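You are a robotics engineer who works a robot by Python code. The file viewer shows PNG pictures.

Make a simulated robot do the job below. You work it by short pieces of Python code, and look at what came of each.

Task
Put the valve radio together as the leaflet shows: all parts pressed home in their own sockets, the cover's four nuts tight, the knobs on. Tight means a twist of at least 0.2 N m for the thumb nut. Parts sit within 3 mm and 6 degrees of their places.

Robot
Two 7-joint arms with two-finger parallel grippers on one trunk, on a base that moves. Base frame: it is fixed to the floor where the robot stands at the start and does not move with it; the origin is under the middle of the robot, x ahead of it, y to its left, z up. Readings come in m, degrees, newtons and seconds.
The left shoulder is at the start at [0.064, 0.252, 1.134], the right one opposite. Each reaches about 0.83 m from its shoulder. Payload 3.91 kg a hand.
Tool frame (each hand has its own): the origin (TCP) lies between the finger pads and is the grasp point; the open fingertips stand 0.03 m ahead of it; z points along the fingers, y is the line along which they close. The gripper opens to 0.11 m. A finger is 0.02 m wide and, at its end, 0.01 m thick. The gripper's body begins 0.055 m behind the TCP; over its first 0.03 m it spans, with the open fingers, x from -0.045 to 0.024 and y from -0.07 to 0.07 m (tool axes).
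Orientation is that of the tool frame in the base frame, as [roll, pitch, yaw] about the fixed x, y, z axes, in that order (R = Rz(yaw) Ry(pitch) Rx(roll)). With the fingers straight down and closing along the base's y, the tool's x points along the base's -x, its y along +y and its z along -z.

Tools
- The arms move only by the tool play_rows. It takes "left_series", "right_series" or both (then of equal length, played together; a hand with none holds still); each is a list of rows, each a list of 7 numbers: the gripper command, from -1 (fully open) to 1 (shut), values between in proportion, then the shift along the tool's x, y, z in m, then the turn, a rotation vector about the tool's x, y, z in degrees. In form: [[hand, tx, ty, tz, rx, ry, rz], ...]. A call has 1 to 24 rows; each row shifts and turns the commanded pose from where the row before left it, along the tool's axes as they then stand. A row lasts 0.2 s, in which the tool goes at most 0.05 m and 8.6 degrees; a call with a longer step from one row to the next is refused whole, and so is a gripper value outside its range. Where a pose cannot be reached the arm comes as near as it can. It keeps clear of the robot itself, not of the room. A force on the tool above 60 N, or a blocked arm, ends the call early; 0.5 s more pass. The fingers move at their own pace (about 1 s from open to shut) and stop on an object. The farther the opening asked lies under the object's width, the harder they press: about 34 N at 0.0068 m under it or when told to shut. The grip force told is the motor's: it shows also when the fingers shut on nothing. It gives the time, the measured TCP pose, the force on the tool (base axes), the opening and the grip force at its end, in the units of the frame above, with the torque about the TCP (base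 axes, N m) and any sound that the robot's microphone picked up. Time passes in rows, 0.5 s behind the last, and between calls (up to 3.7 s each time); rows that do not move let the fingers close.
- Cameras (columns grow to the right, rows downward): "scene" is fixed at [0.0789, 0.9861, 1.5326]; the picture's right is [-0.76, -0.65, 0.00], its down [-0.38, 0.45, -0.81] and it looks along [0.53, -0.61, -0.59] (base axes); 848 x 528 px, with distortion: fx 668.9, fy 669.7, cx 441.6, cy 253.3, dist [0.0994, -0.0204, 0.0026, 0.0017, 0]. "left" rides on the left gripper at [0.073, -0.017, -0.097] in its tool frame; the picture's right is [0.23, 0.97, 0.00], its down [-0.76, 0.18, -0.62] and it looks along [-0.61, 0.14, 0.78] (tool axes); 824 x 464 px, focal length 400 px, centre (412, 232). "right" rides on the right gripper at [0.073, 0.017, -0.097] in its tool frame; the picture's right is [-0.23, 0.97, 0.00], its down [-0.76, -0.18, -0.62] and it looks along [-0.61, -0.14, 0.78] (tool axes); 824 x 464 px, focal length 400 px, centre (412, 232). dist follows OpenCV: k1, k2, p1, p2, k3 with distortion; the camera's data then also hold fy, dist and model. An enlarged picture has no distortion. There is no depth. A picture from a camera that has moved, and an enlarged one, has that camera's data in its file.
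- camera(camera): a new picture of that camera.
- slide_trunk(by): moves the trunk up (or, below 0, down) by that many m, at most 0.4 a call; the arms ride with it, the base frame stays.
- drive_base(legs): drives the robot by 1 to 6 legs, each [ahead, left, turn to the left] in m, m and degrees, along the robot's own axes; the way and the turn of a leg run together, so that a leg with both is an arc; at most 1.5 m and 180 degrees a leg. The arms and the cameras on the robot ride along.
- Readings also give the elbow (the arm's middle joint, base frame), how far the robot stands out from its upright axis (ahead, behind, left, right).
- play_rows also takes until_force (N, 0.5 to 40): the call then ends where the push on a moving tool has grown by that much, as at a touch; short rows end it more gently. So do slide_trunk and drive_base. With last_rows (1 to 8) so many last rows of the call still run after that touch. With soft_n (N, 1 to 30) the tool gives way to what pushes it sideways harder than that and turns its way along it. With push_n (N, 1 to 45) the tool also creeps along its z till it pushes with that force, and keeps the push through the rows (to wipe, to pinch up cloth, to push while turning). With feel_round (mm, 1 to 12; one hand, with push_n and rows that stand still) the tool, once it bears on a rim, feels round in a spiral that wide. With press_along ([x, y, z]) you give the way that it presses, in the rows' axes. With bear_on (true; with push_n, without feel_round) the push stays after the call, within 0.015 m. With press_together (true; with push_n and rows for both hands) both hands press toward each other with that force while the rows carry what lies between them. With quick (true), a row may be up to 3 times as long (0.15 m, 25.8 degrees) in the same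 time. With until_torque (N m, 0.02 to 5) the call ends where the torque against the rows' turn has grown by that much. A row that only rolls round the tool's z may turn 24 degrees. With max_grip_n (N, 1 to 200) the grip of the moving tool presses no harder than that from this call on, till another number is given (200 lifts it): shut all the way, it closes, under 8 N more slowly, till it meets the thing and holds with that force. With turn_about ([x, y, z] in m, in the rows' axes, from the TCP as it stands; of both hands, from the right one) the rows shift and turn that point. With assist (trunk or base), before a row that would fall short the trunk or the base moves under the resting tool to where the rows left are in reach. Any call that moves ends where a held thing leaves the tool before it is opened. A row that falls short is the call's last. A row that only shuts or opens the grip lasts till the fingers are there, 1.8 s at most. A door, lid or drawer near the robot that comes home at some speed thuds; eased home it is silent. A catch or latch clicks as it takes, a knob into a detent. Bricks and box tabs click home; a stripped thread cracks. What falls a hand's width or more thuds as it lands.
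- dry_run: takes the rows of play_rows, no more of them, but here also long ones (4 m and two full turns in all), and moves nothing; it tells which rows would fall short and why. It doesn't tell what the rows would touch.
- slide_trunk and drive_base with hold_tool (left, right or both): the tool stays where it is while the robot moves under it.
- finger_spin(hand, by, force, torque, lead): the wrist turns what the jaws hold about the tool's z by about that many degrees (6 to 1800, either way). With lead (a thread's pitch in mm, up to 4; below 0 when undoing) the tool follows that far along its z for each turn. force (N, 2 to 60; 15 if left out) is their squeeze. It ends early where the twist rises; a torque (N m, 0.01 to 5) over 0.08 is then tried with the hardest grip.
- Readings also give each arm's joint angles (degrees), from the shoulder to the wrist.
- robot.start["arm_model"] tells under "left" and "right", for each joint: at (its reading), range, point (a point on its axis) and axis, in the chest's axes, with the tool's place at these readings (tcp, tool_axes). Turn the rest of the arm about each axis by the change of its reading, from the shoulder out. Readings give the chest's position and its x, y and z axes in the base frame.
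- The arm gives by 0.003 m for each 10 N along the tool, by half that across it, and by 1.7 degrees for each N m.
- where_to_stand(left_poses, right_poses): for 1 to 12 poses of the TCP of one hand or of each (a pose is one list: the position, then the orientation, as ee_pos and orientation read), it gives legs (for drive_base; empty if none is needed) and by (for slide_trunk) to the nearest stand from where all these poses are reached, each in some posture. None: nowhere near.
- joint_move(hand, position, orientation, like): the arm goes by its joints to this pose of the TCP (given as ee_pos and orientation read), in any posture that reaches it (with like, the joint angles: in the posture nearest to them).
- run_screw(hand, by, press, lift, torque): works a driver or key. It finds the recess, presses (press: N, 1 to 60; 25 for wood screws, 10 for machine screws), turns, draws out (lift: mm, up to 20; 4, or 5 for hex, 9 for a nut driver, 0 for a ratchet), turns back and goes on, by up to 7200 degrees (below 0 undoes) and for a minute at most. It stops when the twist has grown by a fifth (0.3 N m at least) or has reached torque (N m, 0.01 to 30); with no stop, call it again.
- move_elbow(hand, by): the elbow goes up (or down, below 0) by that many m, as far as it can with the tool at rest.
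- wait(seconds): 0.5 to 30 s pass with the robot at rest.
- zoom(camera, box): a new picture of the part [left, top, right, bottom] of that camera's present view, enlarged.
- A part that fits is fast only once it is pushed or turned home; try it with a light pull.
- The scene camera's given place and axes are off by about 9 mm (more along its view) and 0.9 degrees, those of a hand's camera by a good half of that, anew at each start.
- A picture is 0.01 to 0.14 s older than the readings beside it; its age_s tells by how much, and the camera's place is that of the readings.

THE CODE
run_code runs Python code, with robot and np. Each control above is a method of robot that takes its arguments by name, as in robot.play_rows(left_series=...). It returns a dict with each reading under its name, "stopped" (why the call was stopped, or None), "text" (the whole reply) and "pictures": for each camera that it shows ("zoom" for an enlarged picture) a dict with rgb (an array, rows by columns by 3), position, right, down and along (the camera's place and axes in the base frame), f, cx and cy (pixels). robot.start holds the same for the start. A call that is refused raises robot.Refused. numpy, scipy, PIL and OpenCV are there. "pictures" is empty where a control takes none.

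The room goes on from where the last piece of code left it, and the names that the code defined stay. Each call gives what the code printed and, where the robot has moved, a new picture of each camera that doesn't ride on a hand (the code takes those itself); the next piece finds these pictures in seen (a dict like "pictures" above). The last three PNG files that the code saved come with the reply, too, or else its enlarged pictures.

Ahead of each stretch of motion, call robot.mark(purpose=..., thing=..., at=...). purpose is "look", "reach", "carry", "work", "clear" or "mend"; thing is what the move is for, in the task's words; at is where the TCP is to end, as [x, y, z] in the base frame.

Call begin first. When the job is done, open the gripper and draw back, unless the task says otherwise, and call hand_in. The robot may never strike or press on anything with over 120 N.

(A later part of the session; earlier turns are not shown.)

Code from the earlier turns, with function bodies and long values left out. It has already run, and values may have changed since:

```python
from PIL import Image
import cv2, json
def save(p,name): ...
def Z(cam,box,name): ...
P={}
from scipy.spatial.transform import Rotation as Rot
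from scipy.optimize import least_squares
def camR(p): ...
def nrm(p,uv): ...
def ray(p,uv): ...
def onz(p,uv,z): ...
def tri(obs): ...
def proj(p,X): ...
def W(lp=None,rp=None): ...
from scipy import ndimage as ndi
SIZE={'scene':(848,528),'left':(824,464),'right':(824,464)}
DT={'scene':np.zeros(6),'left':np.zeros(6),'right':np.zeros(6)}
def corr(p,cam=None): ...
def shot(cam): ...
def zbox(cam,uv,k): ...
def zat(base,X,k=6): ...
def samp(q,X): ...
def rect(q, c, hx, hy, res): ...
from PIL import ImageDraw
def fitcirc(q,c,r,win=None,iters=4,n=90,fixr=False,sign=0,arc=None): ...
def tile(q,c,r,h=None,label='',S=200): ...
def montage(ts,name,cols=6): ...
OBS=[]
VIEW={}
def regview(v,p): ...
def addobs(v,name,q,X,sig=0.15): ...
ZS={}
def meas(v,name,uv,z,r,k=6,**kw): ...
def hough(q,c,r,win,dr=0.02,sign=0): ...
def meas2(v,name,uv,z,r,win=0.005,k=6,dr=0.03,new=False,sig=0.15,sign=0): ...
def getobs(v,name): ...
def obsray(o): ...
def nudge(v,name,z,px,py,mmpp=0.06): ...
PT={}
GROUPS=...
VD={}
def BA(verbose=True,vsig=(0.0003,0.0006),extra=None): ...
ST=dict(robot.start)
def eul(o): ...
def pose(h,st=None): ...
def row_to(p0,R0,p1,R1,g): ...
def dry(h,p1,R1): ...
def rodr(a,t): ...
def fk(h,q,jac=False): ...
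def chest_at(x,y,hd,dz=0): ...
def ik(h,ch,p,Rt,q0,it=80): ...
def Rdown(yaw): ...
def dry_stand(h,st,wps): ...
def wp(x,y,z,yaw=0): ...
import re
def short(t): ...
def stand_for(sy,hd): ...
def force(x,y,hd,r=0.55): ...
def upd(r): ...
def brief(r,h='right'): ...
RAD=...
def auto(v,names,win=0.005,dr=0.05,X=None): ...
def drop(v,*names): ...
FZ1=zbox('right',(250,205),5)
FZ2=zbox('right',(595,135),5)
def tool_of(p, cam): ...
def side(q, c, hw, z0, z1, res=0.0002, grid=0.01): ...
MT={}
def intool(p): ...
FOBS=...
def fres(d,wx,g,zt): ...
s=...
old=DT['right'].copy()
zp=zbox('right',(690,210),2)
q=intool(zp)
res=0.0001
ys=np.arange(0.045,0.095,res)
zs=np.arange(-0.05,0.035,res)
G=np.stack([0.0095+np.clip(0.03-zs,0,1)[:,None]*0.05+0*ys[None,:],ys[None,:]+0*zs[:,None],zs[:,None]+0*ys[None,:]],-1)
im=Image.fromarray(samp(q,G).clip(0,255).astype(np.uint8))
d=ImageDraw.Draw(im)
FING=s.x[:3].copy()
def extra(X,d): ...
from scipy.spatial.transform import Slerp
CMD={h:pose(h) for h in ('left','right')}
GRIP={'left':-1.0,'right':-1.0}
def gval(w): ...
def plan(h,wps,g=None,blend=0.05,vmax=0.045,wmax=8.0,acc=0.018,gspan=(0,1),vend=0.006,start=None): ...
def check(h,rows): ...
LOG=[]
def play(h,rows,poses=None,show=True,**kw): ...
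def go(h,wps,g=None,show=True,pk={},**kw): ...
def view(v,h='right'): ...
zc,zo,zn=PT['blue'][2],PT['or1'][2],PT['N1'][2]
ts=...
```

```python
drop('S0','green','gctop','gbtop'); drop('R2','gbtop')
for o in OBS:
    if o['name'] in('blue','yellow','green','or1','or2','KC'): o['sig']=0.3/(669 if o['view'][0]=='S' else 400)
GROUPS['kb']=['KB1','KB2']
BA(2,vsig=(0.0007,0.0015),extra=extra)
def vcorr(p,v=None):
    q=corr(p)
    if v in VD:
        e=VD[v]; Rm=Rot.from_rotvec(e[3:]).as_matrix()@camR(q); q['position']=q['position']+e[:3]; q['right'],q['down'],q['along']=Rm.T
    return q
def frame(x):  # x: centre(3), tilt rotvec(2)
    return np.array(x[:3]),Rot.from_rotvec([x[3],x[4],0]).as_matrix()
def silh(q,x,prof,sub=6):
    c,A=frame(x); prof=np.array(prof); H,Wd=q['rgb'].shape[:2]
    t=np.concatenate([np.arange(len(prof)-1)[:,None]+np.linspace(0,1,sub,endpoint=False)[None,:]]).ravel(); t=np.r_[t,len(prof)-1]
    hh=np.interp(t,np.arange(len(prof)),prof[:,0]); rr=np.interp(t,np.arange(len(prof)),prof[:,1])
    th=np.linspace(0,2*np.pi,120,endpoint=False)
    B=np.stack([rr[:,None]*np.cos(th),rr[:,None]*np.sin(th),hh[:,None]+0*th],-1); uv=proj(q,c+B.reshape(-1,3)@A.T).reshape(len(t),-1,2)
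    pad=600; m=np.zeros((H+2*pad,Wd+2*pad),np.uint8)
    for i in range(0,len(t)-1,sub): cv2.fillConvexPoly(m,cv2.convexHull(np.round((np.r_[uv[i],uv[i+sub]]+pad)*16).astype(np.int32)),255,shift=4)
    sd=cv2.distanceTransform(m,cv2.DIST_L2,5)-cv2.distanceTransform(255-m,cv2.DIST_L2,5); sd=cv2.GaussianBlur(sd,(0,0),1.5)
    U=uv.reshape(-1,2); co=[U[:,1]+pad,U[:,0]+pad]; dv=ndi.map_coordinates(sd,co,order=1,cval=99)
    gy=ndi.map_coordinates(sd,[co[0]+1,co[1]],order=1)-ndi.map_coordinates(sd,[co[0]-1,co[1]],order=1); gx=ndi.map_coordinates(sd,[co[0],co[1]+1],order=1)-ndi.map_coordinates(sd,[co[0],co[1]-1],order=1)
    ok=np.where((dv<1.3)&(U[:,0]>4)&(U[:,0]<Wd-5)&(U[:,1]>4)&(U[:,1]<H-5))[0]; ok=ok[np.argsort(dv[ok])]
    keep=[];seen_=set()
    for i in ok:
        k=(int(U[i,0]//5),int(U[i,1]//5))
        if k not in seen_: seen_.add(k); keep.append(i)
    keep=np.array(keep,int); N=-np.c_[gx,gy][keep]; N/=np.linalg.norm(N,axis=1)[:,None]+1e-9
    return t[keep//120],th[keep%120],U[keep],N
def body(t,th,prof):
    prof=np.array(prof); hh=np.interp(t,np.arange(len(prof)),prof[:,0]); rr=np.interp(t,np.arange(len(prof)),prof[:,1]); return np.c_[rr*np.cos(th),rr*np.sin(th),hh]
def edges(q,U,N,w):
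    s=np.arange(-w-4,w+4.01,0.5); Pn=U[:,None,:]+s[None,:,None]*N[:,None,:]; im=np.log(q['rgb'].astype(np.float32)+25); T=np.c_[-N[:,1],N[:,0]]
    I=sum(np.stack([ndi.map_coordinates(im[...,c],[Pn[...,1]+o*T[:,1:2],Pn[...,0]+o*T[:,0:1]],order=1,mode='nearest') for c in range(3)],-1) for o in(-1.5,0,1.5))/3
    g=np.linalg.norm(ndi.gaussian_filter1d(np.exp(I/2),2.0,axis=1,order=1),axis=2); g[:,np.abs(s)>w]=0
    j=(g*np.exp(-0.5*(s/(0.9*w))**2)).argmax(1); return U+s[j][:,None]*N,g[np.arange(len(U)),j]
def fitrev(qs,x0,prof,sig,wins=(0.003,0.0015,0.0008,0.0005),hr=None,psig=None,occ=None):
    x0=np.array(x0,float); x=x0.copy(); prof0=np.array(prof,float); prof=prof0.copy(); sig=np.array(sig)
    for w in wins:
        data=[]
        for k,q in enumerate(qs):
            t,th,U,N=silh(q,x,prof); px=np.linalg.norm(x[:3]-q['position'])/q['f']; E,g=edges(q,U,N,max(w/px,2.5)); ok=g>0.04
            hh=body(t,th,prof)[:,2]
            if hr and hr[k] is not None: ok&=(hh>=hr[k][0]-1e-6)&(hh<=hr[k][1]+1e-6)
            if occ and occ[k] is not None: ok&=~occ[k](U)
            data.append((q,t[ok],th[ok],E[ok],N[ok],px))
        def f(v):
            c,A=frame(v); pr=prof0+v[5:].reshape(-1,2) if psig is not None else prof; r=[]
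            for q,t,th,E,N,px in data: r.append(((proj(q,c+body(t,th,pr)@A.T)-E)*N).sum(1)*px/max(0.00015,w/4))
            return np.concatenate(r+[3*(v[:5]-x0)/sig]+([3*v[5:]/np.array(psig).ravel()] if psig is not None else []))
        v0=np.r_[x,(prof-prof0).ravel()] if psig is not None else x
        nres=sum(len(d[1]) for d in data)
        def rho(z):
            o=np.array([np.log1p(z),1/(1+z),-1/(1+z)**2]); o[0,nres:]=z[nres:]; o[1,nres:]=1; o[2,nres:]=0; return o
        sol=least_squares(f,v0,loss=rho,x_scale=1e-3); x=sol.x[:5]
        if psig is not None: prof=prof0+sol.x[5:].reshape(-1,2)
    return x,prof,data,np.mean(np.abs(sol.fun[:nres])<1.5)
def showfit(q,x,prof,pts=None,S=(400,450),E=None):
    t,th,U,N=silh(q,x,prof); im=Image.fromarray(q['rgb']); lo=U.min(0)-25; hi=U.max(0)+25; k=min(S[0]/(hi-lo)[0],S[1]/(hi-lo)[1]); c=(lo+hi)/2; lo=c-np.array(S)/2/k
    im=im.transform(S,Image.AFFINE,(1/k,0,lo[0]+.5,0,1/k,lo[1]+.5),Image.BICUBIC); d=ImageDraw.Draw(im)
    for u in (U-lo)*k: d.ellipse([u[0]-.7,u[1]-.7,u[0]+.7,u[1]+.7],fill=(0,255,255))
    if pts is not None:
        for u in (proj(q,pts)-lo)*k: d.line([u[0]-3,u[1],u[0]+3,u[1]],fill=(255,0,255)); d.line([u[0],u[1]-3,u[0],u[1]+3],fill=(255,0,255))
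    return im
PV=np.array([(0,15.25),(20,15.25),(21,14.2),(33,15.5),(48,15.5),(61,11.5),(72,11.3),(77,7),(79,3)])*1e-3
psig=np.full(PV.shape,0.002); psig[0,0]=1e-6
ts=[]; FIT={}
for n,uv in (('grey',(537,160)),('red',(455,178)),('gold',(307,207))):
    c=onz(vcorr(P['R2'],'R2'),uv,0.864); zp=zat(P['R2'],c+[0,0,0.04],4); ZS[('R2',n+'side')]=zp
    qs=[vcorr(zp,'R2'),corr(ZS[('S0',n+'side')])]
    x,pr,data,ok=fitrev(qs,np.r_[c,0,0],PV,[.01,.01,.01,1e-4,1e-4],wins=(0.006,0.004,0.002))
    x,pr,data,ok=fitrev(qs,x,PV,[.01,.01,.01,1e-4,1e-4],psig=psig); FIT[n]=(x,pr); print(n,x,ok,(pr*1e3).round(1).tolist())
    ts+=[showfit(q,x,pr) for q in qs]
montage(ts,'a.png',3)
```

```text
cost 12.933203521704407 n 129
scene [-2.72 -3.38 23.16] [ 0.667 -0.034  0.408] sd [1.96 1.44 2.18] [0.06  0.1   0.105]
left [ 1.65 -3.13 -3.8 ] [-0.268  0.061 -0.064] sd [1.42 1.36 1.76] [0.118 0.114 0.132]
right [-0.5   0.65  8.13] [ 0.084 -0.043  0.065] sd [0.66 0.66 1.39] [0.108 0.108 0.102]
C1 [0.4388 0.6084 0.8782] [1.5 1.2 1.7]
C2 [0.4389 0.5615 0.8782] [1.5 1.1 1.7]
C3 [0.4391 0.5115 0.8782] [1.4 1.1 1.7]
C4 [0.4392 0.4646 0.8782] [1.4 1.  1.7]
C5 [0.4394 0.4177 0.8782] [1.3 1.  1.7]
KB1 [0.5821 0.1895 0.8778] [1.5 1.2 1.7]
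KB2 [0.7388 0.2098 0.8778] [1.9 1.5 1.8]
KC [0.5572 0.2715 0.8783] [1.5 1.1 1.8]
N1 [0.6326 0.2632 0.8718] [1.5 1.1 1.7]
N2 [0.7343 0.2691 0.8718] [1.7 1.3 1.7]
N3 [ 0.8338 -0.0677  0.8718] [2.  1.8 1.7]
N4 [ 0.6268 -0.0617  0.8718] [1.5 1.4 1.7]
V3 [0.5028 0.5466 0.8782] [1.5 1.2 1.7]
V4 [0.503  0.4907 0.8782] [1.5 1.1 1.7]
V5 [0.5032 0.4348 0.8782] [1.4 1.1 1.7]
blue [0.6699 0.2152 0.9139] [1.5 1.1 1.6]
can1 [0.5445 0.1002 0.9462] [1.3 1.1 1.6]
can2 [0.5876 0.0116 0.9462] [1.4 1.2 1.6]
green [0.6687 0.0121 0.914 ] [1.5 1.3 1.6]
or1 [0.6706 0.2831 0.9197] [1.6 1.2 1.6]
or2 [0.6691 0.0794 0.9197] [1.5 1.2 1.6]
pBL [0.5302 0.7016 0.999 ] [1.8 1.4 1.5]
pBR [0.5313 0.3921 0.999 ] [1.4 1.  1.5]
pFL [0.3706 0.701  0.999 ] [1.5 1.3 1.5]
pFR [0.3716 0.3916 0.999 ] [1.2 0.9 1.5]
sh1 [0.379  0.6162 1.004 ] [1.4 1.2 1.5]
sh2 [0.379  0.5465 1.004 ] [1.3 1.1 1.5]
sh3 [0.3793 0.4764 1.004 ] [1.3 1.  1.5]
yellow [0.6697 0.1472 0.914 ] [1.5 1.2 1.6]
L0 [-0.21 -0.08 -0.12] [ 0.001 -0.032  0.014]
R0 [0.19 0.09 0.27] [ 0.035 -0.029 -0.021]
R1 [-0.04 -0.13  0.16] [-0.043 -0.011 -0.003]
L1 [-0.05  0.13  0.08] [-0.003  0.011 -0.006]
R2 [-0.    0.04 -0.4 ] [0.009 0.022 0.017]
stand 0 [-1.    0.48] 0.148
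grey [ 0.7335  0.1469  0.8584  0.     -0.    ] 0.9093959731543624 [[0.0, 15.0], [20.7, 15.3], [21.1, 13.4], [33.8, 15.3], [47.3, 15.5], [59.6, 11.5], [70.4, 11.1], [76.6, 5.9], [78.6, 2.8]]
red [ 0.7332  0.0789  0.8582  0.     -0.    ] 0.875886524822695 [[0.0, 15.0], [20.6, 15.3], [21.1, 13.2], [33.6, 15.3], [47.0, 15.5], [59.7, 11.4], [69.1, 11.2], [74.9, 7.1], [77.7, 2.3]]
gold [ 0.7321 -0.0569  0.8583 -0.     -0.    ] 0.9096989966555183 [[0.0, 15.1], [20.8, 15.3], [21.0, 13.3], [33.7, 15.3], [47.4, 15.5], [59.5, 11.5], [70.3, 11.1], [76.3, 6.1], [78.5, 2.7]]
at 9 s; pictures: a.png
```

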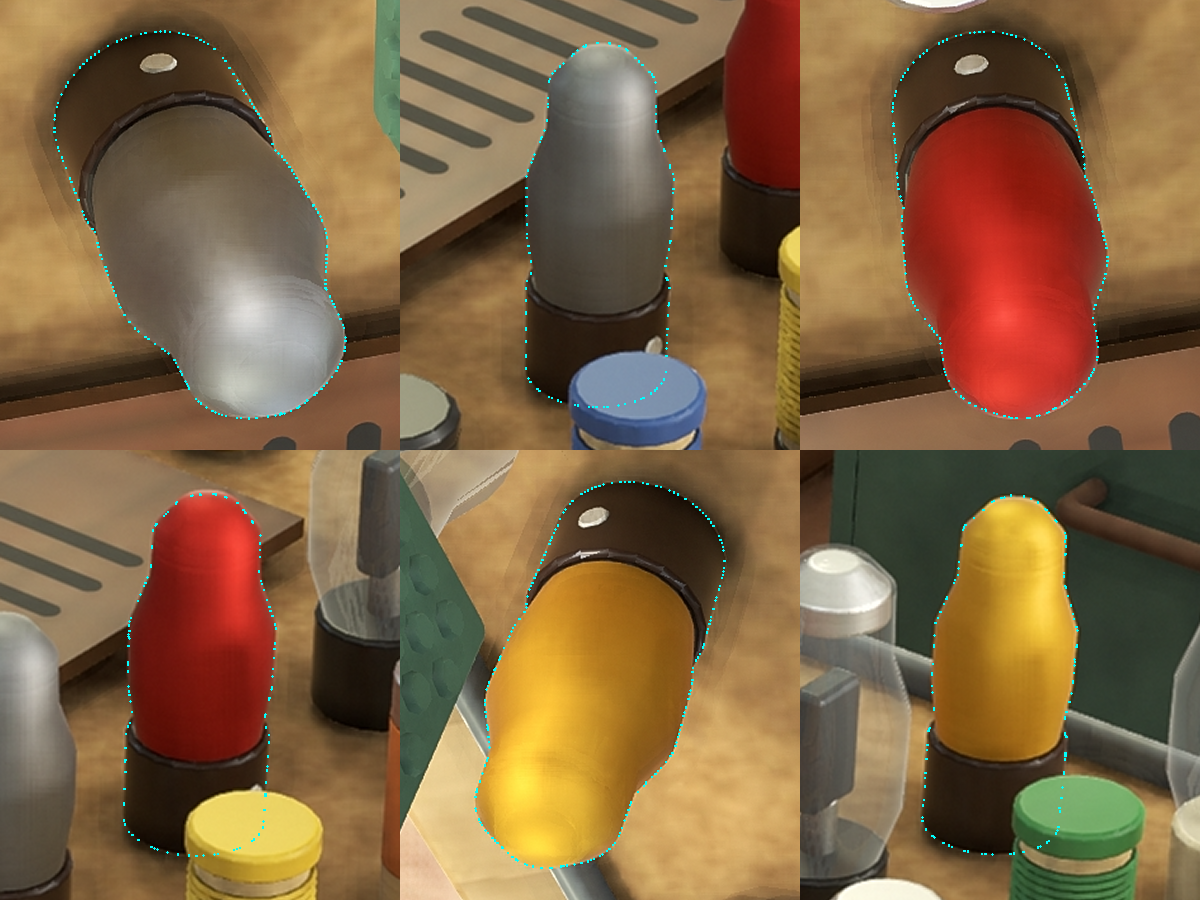

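```python
PV=(FIT['grey'][1]+FIT['gold'][1])/2
def dotyaw(q,x,y0=0,r=0.0156,h0=0.0105,span=40,hw=0.007):
    c,A=frame(x); th=np.radians(180+y0+np.arange(-span,span,0.25)); hh=h0+np.arange(-hw,hw,0.00007)
    G=c+np.stack([r*np.cos(th)[None,:]+0*hh[:,None],r*np.sin(th)[None,:]+0*hh[:,None],hh[:,None]+0*th[None,:]],-1)@A.T
    I=samp(q,G); g=I[...,2]; bg=np.median(g); m=g>bg+0.45*(np.percentile(g,99.5)-bg); m=ndi.binary_fill_holes(ndi.binary_closing(m,iterations=2)); lab,n=ndi.label(m); k=np.argmax(np.bincount(lab.ravel())[1:])+1
    i,j=ndi.center_of_mass(lab==k); im=Image.fromarray(I.clip(0,255).astype(np.uint8)); d=ImageDraw.Draw(im); d.line([j-5,i,j+5,i],fill=(255,0,0)); d.line([j,i-5,j,i+5],fill=(255,0,0))
    return np.degrees(np.interp(j,np.arange(len(th)),th))-180,np.interp(i,np.arange(len(hh)),hh),im
PART={}; ts=[]
for n in ('grey','red','gold'):
    q=vcorr(ZS[('R2',n+'side')],'R2'); x=FIT[n][0]; yw,hd,im=dotyaw(q,x); print(n,yw,hd); ts.append(im); PART[n]=dict(c=x[:3].copy(),yaw=yw)
PG=np.array([(0,15.1),(20.7,15.3),(21,13.5),(36,17.8),(53,18),(68,13.3),(81,13),(88,8),(90,4)])*1e-3; t2=[]
for n,c in (('gblack',np.array([0.7327,0.011,0.8583])),('gcream',np.array([0.6683,-0.056,0.8583]))):
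    zp=zat(P['R2'],c+[0,0,0.045],3.3); ZS[('R2',n+'side')]=zp; qs=[vcorr(zp,'R2'),corr(ZS[('S0',n+'side')])]
    x,pr,data,ok=fitrev(qs,np.r_[c,0,0],PG,[.001,.001,.0005,1e-4,1e-4],wins=(0.0015,0.001))
    x,pr,data,ok=fitrev(qs,x,PG,[.001,.001,.0005,1e-4,1e-4],psig=psig,wins=(0.0015,0.001,0.0006)); FIT[n]=(x,pr); print(n,x,ok,(pr*1e3).round(1).tolist())
    t2+=[showfit(q,x,pr) for q in qs]; yw,hd,im=dotyaw(qs[0],x); print(n,yw,hd); ts.append(im); PART[n]=dict(c=x[:3].copy(),yaw=yw)
montage(ts,'a.png',3); montage(t2,'b.png',4)
# hole patterns
for v,n,hs,rr in (('R1','V4',[(7,0),(1,7),(1,-7),(-9.4,0),(-25.7,0)],0.0025),('R1','C5',[(0,7.6),(0,-7.6)],0.003),('R1','C1',[(0,5.5),(0,-5.5)],0.0027)):
    q=vcorr(ZS[(v,n)],v); c0,_,_=fitcirc(q,PT[n],RAD[n],win=0.001)
    for hx in hs:
        c,r_,ok=hough(q,c0+np.r_[hx,0]*1e-3,rr if hx[0]>-20 else 0.0031,0.001,0.15); print(n,((c-c0)*1e3).round(2),round(r_*1e3,2),ok)
print('chassis yaw',np.degrees(np.arctan2(*(PT['C5']-PT['C1'])[[0]],-(PT['C5']-PT['C1'])[1])),np.degrees(np.arctan2((PT['pFR']-PT['pFL'])[0],-(PT['pFR']-PT['pFL'])[1])))
```

```text
grey -0.7114705335564508 0.011403519241494674
red -0.5178049671292797 0.011346723886048182
gold 0.20437607490922005 0.011439642652398213
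gblack [0.7327 0.0109 0.8584 0.     0.    ] 0.7857142857142857 [[-0.0, 15.2], [20.8, 15.1], [21.1, 13.8], [34.7, 17.7], [54.6, 18.2], [68.8, 13.6], [81.5, 13.0], [87.0, 9.1], [90.4, 4.2]]
gblack -0.2500459052515396 0.011119614395886863
gcream [ 0.6682 -0.0566  0.8586 -0.      0.    ] 0.7809187279151943 [[-0.0, 15.4], [20.7, 15.4], [20.8, 14.2], [35.9, 17.6], [54.5, 18.2], [68.7, 13.7], [82.1, 13.1], [87.5, 8.0], [90.2, 4.3]]
gcream 3.477733443404901 0.014588168226013536
V4 [7.05 0.12 0.  ] 2.15 1.0
V4 [1.03 7.11 0.  ] 2.15 1.0
V4 [ 1.08 -6.9   0.  ] 2.15 1.0
V4 [-9.23  0.07  0.  ] 2.19 1.0
V4 [-25.35  -0.03   0.  ] 3.05 1.0
C5 [0.11 7.48 0.  ] 2.52 1.0
C5 [ 0.16 -7.52  0.  ] 2.51 1.0
C1 [0.13 5.59 0.  ] 2.19 1.0
C1 [ 0.06 -5.16  0.  ] 2.35 0.8777777777777778
chassis yaw 0.1893530230735541 0.1988335586473739
at 9 s; pictures: a.png, b.png
```

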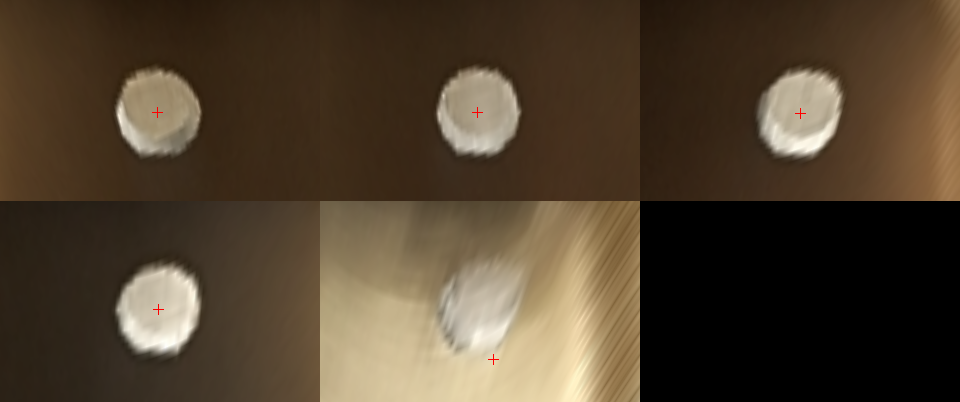

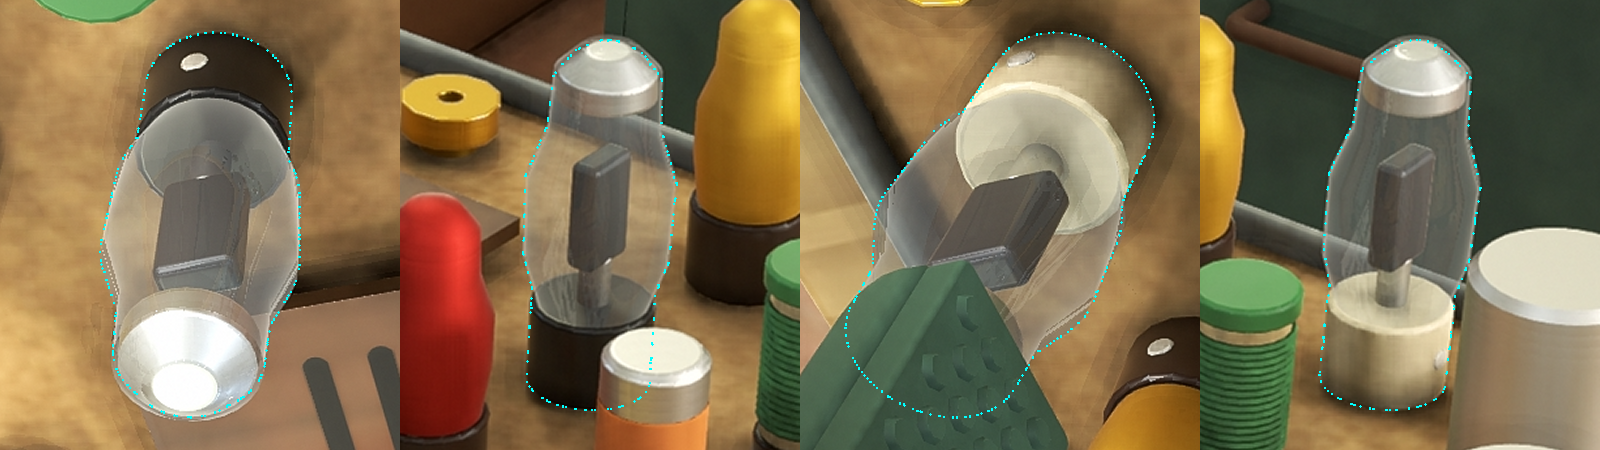

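```python
PG=(FIT['gblack'][1]+FIT['gcream'][1])/2
TRAYYAW=-0.35; CHYAW=0.2
def tool_from_cam(q,h='right'):
    d=DT[h]; pc=MT[h][0]+MT[h][1]@d[:3]; Rc_=MT[h][1]@Rot.from_rotvec(d[3:]).as_matrix(); Rt=camR(q)@Rc_.T
    return q['position']-Rt@pc,Rot.from_matrix(Rt)
def yawtilt(Rt): return np.degrees((Rt*Rdown(0).inv()).as_rotvec())
pt,Rt=tool_from_cam(vcorr(P['R2'],'R2')); print('tool from cam',pt,yawtilt(Rt),'read',pose('right')[0])
CMD['right']=((pt+pose('right')[0])/2,CMD['right'][1])
c=PART['red']['c']
robot.mark(purpose='reach',thing='red valve',at=[float(c[0]),float(c[1]),float(c[2]+0.0675)])
r=go('right',[wp(c[0]-0.01,c[1],1.03,TRAYYAW),wp(c[0],c[1],0.982,TRAYYAW)],g=gval(0.05))
save(view('R3'),'a.png')
```

```text
tool from cam [0.6172 0.0685 1.0702] [0.0687 0.0276 0.0473] read [0.6176 0.0685 1.071 ]
t 10.6 stop: None pos [0.7352, 0.081, 0.9812] ori [179.8, 0.1, 179.6] F [0.3, 0.5, 0.3] M [-0.01, 0.0, 0.0] w 0.0498 gf 0.1 q [113.0, 77.4, -79.5, 74.2, 87.4, -96.4, 31.4]
   meas-cmd [ 2.   2.1 -0.8] [ 0.2  -0.1  -0.05]
   TXT ["right joints allow a turn about the tool's z of: [140.0, -200.0]"]
at 11 s; pictures: scene, a.png
```

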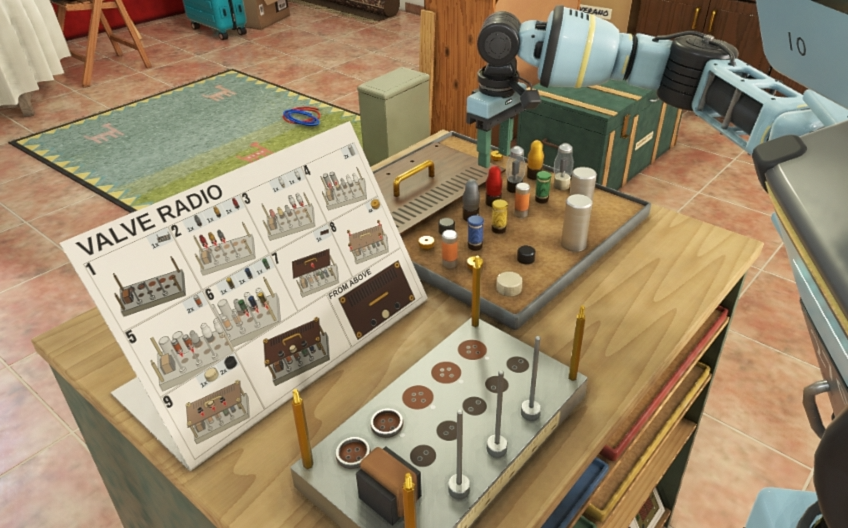

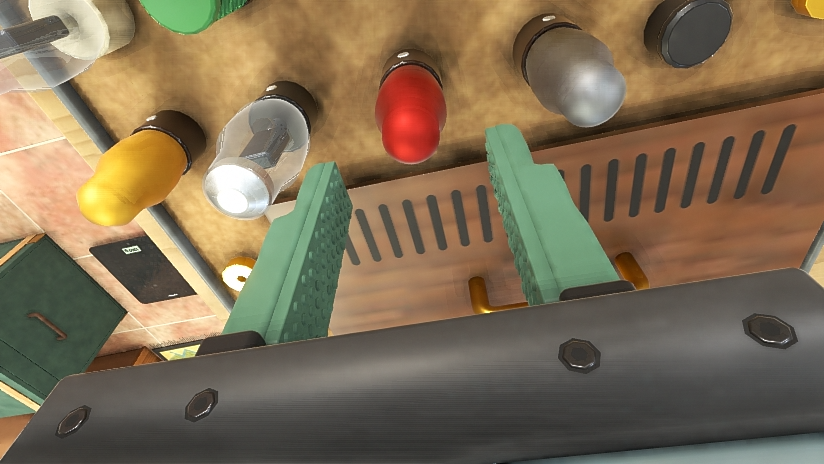

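```python
def fitpart(v,c,prof,sig=(.004,.004,.001,.002,.002),k=None,wins=(0.004,0.002,0.001,0.0005),tilt=(0,0),hr=None,occ=None):
    p=corr(P[v]); x0=np.r_[c,tilt]; t,th,U,N=silh(p,x0,prof); w,h=SIZE[p['cam']]; ext=U.max(0)-U.min(0)+2*0.006/np.linalg.norm(c-p['position'])*p['f']
    k=k or float(np.clip(min(w/ext[0],h/ext[1]),1,6)); zp=zbox(p['cam'],(U.max(0)+U.min(0))/2,k); q=corr(zp)
    x,_,data,ok=fitrev([q],x0,prof,sig,wins=wins,hr=[hr],occ=[occ(q) if occ else None]); return x,q,ok
ts=[]
pt,Rt=tool_from_cam(corr(P['R3'])); print('tool',pt,yawtilt(Rt))
for n,pr in (('red',PV),('grey',PV),('gold',PV),('gblack',PG)):
    x,q,ok=fitpart('R3',PART[n]['c'],pr); print(n,((x[:3]-PART[n]['c'])*1e3).round(2),np.degrees(x[3:]).round(2),ok,'rel',((x[:3]-pt)*1e3).round(2)); ts.append(showfit(q,x,pr))
montage(ts,'a.png',4)
FZ3=zbox('right',(335,190),5); FZ4=zbox('right',(500,155),5); ims=[]
for zp,s_ in ((FZ3,-1),(FZ4,1)):
    im=Image.fromarray(zp['rgb']); d=ImageDraw.Draw(im); q=intool(zp); g=ST['right_gripper_width']/2
    uv=proj(q,[[0.0097,s_*g,0.0],[0.0097,s_*g,0.03],[-0.0097,s_*g,0.03],[-0.0097,s_*g,0.0]]); d.line([tuple(u) for u in uv],fill=(255,0,0)); ims.append(im); print(uv[1:3])
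ims[0].save('b.png'); ims[1].save('c.png')
```

```text
tool [0.7359 0.0795 0.9796] [ 0.0527  0.068  -0.359 ]
red [ 0.49 -0.07 -0.26] [0.01 0.05] 0.8789473684210526 rel [  -2.18   -0.68 -121.66]
grey [ 0.63 -0.32 -0.43] [-0.02 -0.  ] 0.8727272727272727 rel [  -1.7    67.01 -121.64]
gold [ 0.94 -0.35 -0.55] [-0.05  0.05] 0.9360902255639098 rel [  -2.81 -136.79 -121.85]
gblack [ 0.87 -0.14  0.03] [0.06 0.05] 0.7479674796747967 rel [  -2.3   -68.74 -121.16]
[[416.8976  86.9459]
 [507.8751 315.6818]]
[[325.3178 102.3962]
 [359.3782 356.1435]]
at 11 s; pictures: a.png, b.png, c.png
```

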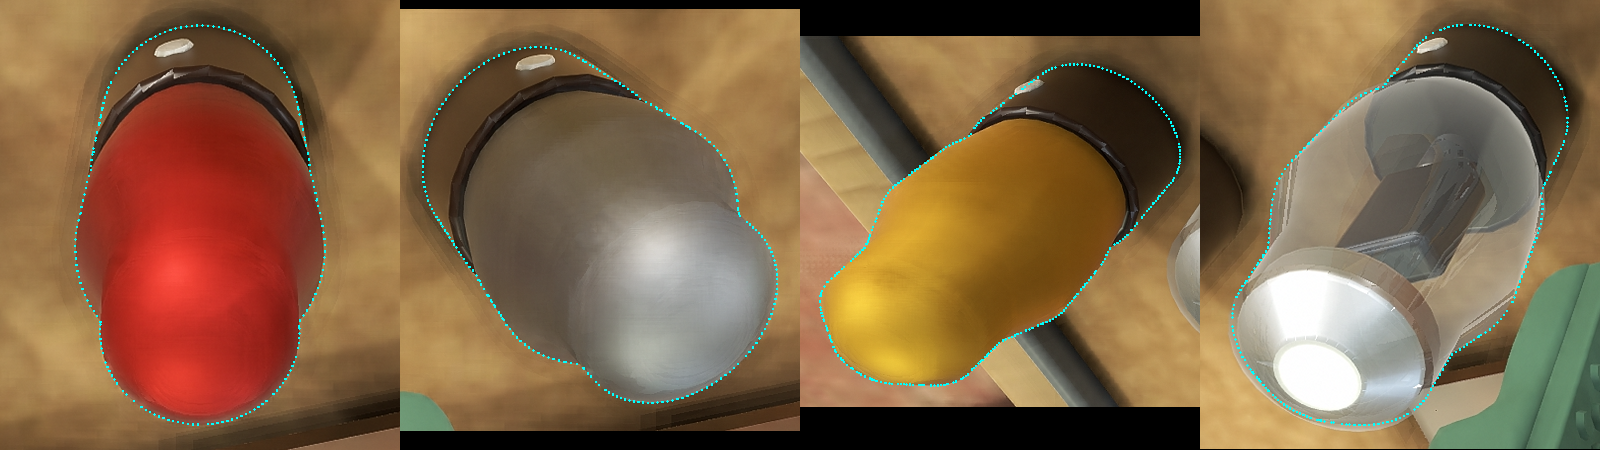

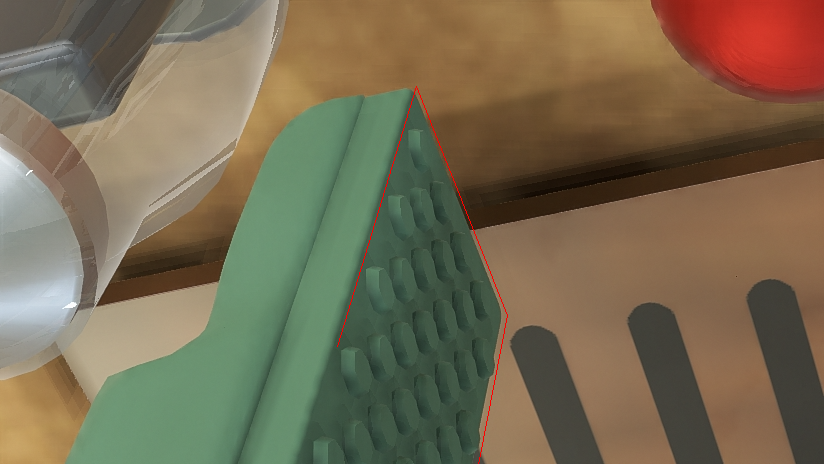

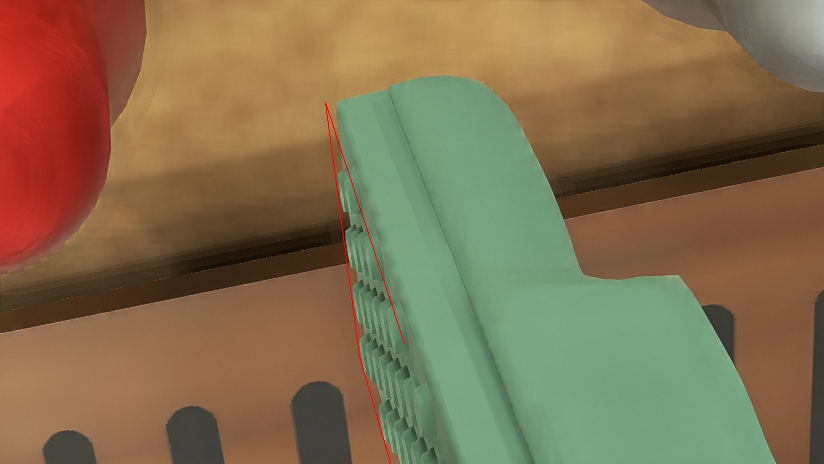

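```python
FOBS2=[(n,sx,sy,0.055) for n,sx,sy in FOBS]+[(nrm(FZ3,(410,87))[0],1,-1,0.025),(nrm(FZ3,(502,315))[0],-1,-1,0.025),(nrm(FZ4,(336,100))[0],1,1,0.025)]
def fres2(d,wx,c_):
    pos=MT['right'][0]+MT['right'][1]@d[:3]; Rm=MT['right'][1]@Rot.from_rotvec(d[3:]).as_matrix(); r=[]
    for n,sx,sy,g in FOBS2:
        c=(np.array([sx*wx,sy*(g+c_),0.03])-pos)@Rm; r+=list((c[:2]/c[2]-n)*c[2]/0.0002)
    return np.array(r)
s=least_squares(lambda x:fres2(np.r_[x[:3],DT['right'][3:]],*x[3:]),[0,0,0,.01,0],x_scale=1e-3); print(s.x*1e3,s.fun.round(1),'cam in tool',MT['right'][0]+MT['right'][1]@s.x[:3])
FING=s.x[:3].copy()
def extra(X,d): return (d['right'][:3]-FING)/np.array([0.0002,0.0004,0.0006])
# valve bases as shared points
def addvalve(v,n,q,x): addobs(v,n,q,x[:3],0.25)
GROUPS['floor']=['red','grey','gold','gblack','gcream']
for n in GROUPS['floor']:
    pr=PV if n in('red','grey','gold') else PG
    for v in ('R2','S0'):
        q=vcorr(ZS[(v,n+'side')],v); x,_,_,ok=fitrev([q],np.r_[PART[n]['c'],0,0],pr,[.001,.001,.001,1e-3,1e-3],wins=(0.001,0.0005)); addvalve(v,n,q,x)
    if n!='gcream':
        x,q,ok=fitpart('R3',PART[n]['c'],pr,sig=(.002,.002,.001,.001,.001)); addvalve('R3',n,q,x)
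ts=auto('R3',['KB2'],win=0.002)
BA(2,vsig=(0.0007,0.0015),extra=extra)
for n in GROUPS['floor']: PART[n]['c']=PT[n].copy()
pt,Rt=tool_from_cam(vcorr(P['R3'],'R3')); print('tool',pt,yawtilt(Rt),'rel',(PT['red']-pt)*1e3)
```

```text
[-0.6185  0.8882  6.856   9.7876  0.7052] [-0.8  0.2  0.7 -0.5 -0.2 -0.1  0.1 -0.4  0.2  0.4 -0.   0.6 -0.  -0.1] cam in tool [ 0.0683  0.0153 -0.0922]
cost 13.769777185311122 n 154
scene [-2.08 -3.96 22.09] [ 0.666 -0.054  0.394] sd [1.54 1.16 1.8 ] [0.057 0.081 0.093]
left [ 1.97 -2.91 -4.86] [-0.263  0.071 -0.072] sd [1.23 1.25 1.3 ] [0.112 0.109 0.127]
right [-0.61  0.92  6.84] [ 0.09  -0.043  0.059] sd [0.2  0.39 0.59] [0.101 0.097 0.092]
C1 [0.4382 0.6084 0.879 ] [1.  0.9 1. ]
C2 [0.4384 0.5615 0.879 ] [1.  0.8 1. ]
C3 [0.4386 0.5115 0.879 ] [0.9 0.7 1. ]
C4 [0.4388 0.4645 0.879 ] [0.9 0.7 1. ]
C5 [0.439  0.4176 0.879 ] [0.9 0.7 1. ]
KB1 [0.582  0.1891 0.8784] [0.8 0.7 0.9]
KB2 [0.7388 0.2094 0.8784] [1.  0.8 0.9]
KC [0.5569 0.2714 0.8791] [1.  0.7 1.2]
N1 [0.6323 0.263  0.8726] [0.9 0.7 1. ]
N2 [0.734  0.269  0.8726] [1.  0.8 1. ]
N3 [ 0.8339 -0.068   0.8726] [1.2 1.1 1. ]
N4 [ 0.6267 -0.062   0.8726] [0.9 0.9 1. ]
V3 [0.5023 0.5466 0.879 ] [1.  0.8 1. ]
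V4 [0.5025 0.4907 0.879 ] [1.  0.7 1. ]
V5 [0.5027 0.4347 0.879 ] [0.9 0.7 1. ]
blue [0.6697 0.2151 0.9148] [0.9 0.7 0.9]
can1 [0.5442 0.1    0.947 ] [0.7 0.7 0.9]
can2 [0.5874 0.0114 0.9471] [0.8 0.7 0.9]
gblack [0.7328 0.0106 0.8591] [1.  0.9 1. ]
gcream [ 0.6681 -0.0569  0.8591] [0.9 1.  1. ]
gold [ 0.7321 -0.0572  0.8591] [1. 1. 1.]
green [0.6686 0.0119 0.9148] [0.9 0.8 0.9]
grey [0.7334 0.1467 0.8591] [1.  0.8 1. ]
or1 [0.6703 0.2831 0.9205] [0.9 0.7 0.9]
or2 [0.6689 0.0792 0.9205] [0.9 0.7 0.9]
pBL [0.5297 0.7017 0.9998] [1.3 1.  0.9]
pBR [0.531  0.392  0.9998] [0.9 0.7 0.9]
pFL [0.37   0.701  0.9998] [1.1 1.  0.9]
pFR [0.3712 0.3914 0.9998] [0.8 0.6 0.9]
red [0.7329 0.0789 0.8591] [1.  0.8 1. ]
sh1 [0.3784 0.6161 1.0049] [1.  0.8 0.9]
sh2 [0.3785 0.5464 1.0049] [0.9 0.7 0.9]
sh3 [0.3789 0.4762 1.0049] [0.8 0.6 0.9]
yellow [0.6694 0.1471 0.9148] [0.9 0.7 0.9]
L0 [-0.22 -0.1  -0.08] [-0.001 -0.034  0.013]
R0 [0.2  0.1  0.23] [ 0.036 -0.027 -0.019]
R1 [-0.08 -0.02  0.01] [-0.039 -0.009  0.014]
L1 [-0.07  0.16  0.06] [-0.002  0.014 -0.004]
R2 [ 0.31 -0.1  -0.58] [-0.013  0.012  0.036]
R3 [-0.24  0.02  0.32] [ 0.018  0.009 -0.038]
stand 0 [-0.85 -0.01] 0.161
tool [0.7356 0.0795 0.9799] [ 0.0703  0.0771 -0.3971] rel [  -2.7141   -0.6657 -120.7781]
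at 11 s; pictures: 253_zoom.png, 254_zoom.png, 255_zoom.png
```

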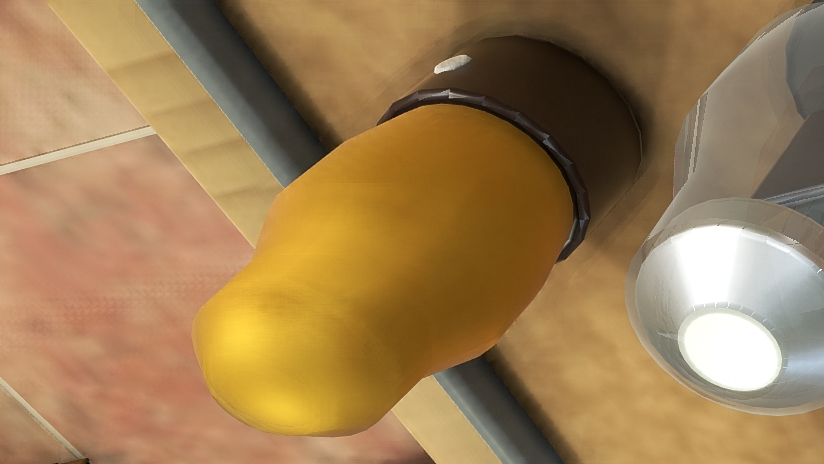

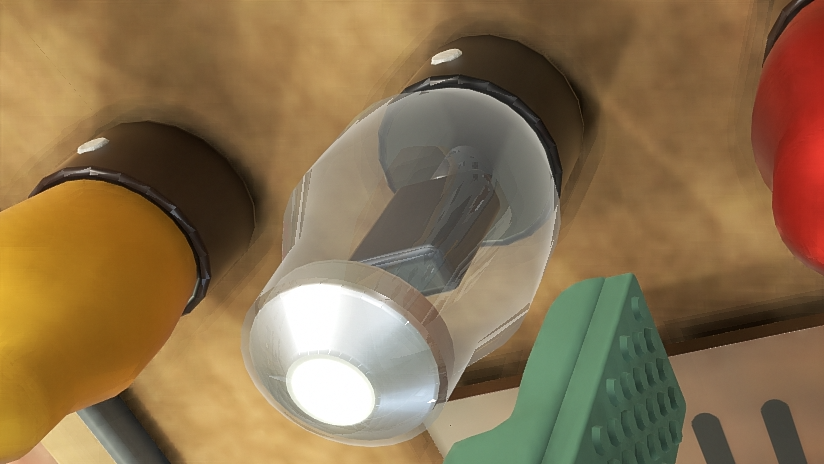

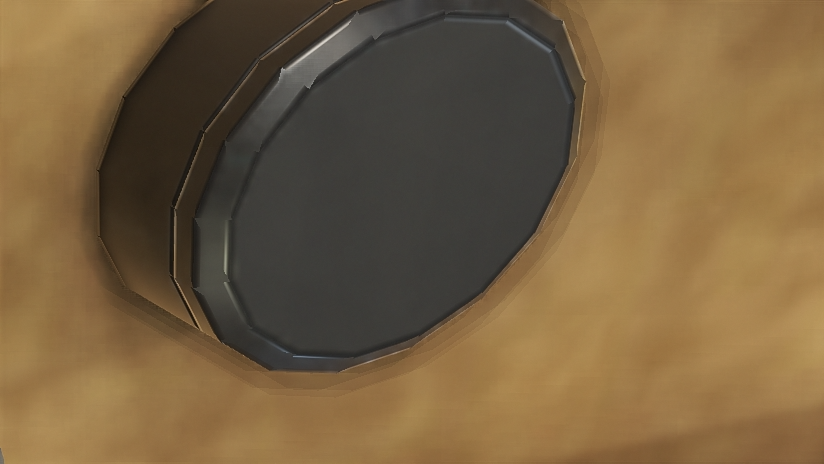

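```python
def setcmd(p,h='right'): CMD[h]=(np.array(p,float),CMD[h][1])
def hold(h,g,n=1): return [[float(g),0,0,0,0,0,0]]*n
setcmd(pt); c=PT['red']
robot.mark(purpose='reach',thing='red valve',at=[float(c[0]),float(c[1]),float(c[2]+0.0675)])
r=go('right',[wp(c[0],c[1],c[2]+0.0675,TRAYYAW)],g=gval(0.042),vmax=0.025)
view('R4'); x,q,ok=fitpart('R4',c,PV); pt,Rt=tool_from_cam(corr(P['R4'])); print('rel',(x[:3]-pt)*1e3,np.degrees(x[3:]),ok,yawtilt(Rt)); showfit(q,x,PV).save('a.png'); save(P['R4'],'b.png')
```

```text
t 12.0 stop: None pos [0.7327, 0.0781, 0.9292] ori [179.9, 0.1, 179.6] F [0.1, -0.7, 0.4] M [0.0, -0.01, 0.0] w 0.0418 gf 0.2 q [106.5, 78.1, -80.9, 75.2, 88.3, -88.7, 31.7]
   meas-cmd [-0.2 -0.8  2.6] [ 0.1  -0.1  -0.05]
   TXT ["right joints allow a turn about the tool's z of: [140.0, -200.0]"]
rel [  0.0557   0.4272 -68.6121] [ 0.0232 -0.0191] 0.8660287081339713 [ 0.0952 -0.0045 -0.2239]
at 12 s; pictures: scene, a.png, b.png
```

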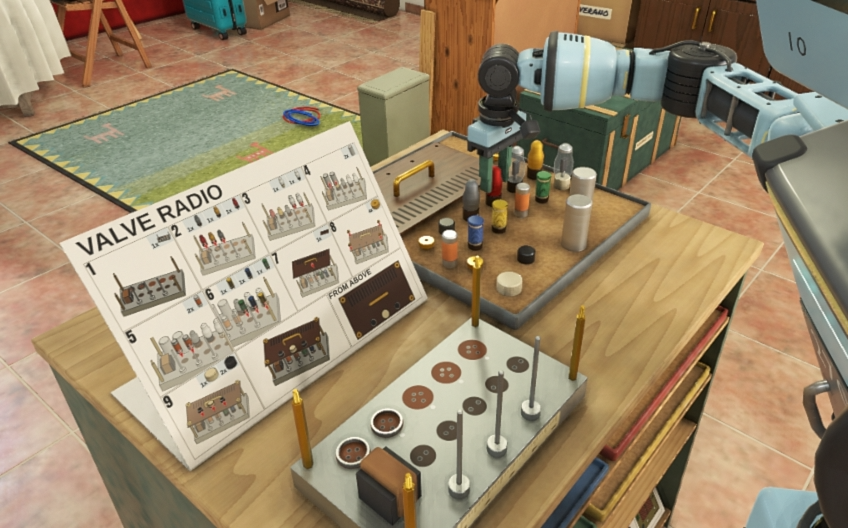

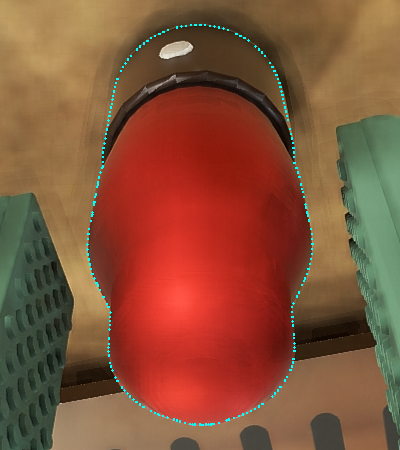

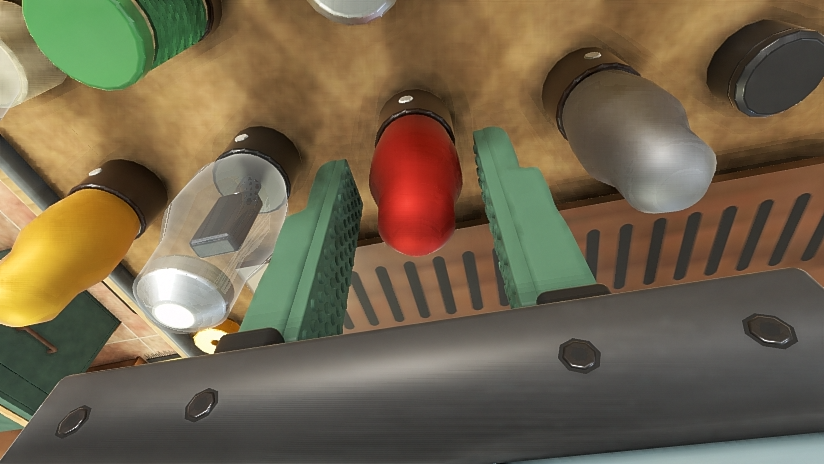

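```python
r=play('right',hold('right',1,1),max_grip_n=22)
view('R5'); x,q,ok=fitpart('R5',c,PV); pt,Rt=tool_from_cam(corr(P['R5'])); print('rel',(x[:3]-pt)*1e3,np.degrees(x[3:]),ok,yawtilt(Rt),dotyaw(q,x)[:2]); showfit(q,x,PV).save('a.png')
```

```text
t 12.7 stop: None pos [0.7328, 0.0781, 0.9291] ori [179.9, 0.1, 179.6] F [0.9, -0.1, 0.9] M [0.02, -0.02, -0.01] w 0.0296 gf 13.0 q [106.5, 78.1, -80.9, 75.2, 88.3, -88.7, 31.7]
   meas-cmd [-0.1 -0.8  2.5] [ 0.1  -0.1  -0.05]
   TXT ["right joints allow a turn about the tool's z of: [140.0, -200.0]"]
rel [ -0.0397  -0.0355 -68.4561] [ 0.037  -0.0262] 0.7972350230414746 [ 0.0956 -0.0045 -0.2172] (np.float64(-0.04079759719672893), np.float64(0.011630956115468017))
at 13 s; pictures: scene, a.png
```

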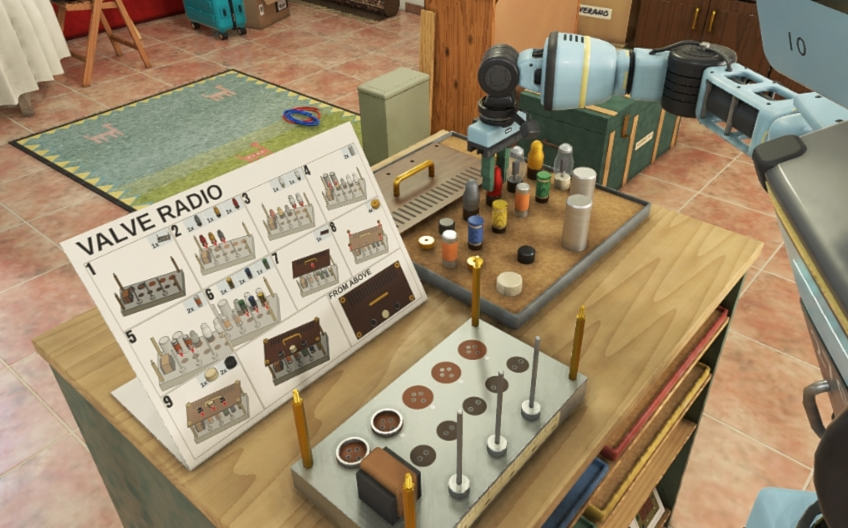

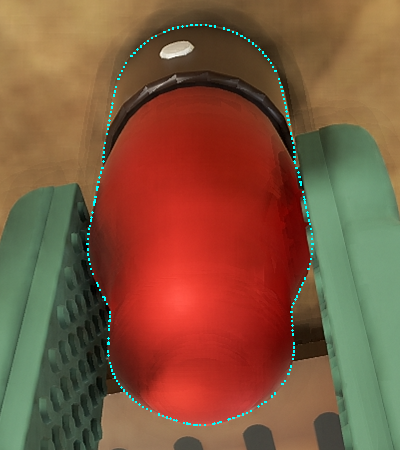

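```python
ex=Rot.from_euler('z',CHYAW,degrees=True).apply([1,0,0]); ey=Rot.from_euler('z',CHYAW,degrees=True).apply([0,1,0])
pitch=(PT['V3']-PT['V5'])/2
PT['V2']=PT['V3']+pitch; PT['V1']=PT['V3']+2*pitch
HOLES=[(7.05,0),(1.05,7.0),(1.05,-7.0),(-9.25,0)]
for n in ('V1','V2','V3'):
    q=corr(zat(P['S0'],PT[n],6)); o=[]
    for hx in HOLES:
        c0=PT[n]+(ex*hx[0]+ey*hx[1])*1e-3; cc,r_,ok=hough(q,c0,0.00215,0.001,0.08); o.append(((cc-c0)[:2]*1e3).round(2))
    print(n,PT[n],o)
INH=np.array([0,0,0.0685])
tgt=PT['V1']+[0,0,INH[2]+0.028]
robot.mark(purpose='carry',thing='red valve',at=[float(v) for v in PT['V1']+[0,0,INH[2]]])
setcmd(c+[0,0,INH[2]])
r=go('right',[wp(c[0],c[1],1.07,TRAYYAW)+(0.06,),wp(0.58,0.36,1.10,0)+(0.15,),wp(tgt[0],tgt[1],1.09,CHYAW)+(0.06,),wp(*tgt,CHYAW)],acc=0.012)
save(view('R6'),'a.png'); save(zat(P['S0'],PT['V1']+[0,0,0.04],4),'b.png')
```

```text
V1 [0.5019 0.6585 0.879 ] [array([-0.01, -0.06]), array([-0.02, -0.06]), array([-0.01, -0.06]), array([-0.  , -0.07])]
V2 [0.5021 0.6025 0.879 ] [array([ 0.01, -0.05]), array([-0.01, -0.07]), array([ 0.01, -0.06]), array([ 0.03, -0.08])]
V3 [0.5023 0.5466 0.879 ] [array([-0. , -0.1]), array([-0.01, -0.13]), array([-0.01, -0.06]), array([-0.22, -0.11])]
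t 17.7 stop: None pos [0.5001, 0.6585, 0.9772] ori [-179.9, 0.1, -179.9] F [0.2, 0.6, -0.1] M [0.03, 0.04, 0.0] w 0.0296 gf 19.6 q [120.4, 2.6, -91.4, 56.5, 93.8, -91.2, 88.1]
   meas-cmd [-1.8  0.   1.7] [-0.1 -0.1 -0.1]
   TXT ["right joints allow a turn about the tool's z of: [80.0, -260.0]"]
at 18 s; pictures: scene, a.png, b.png
```

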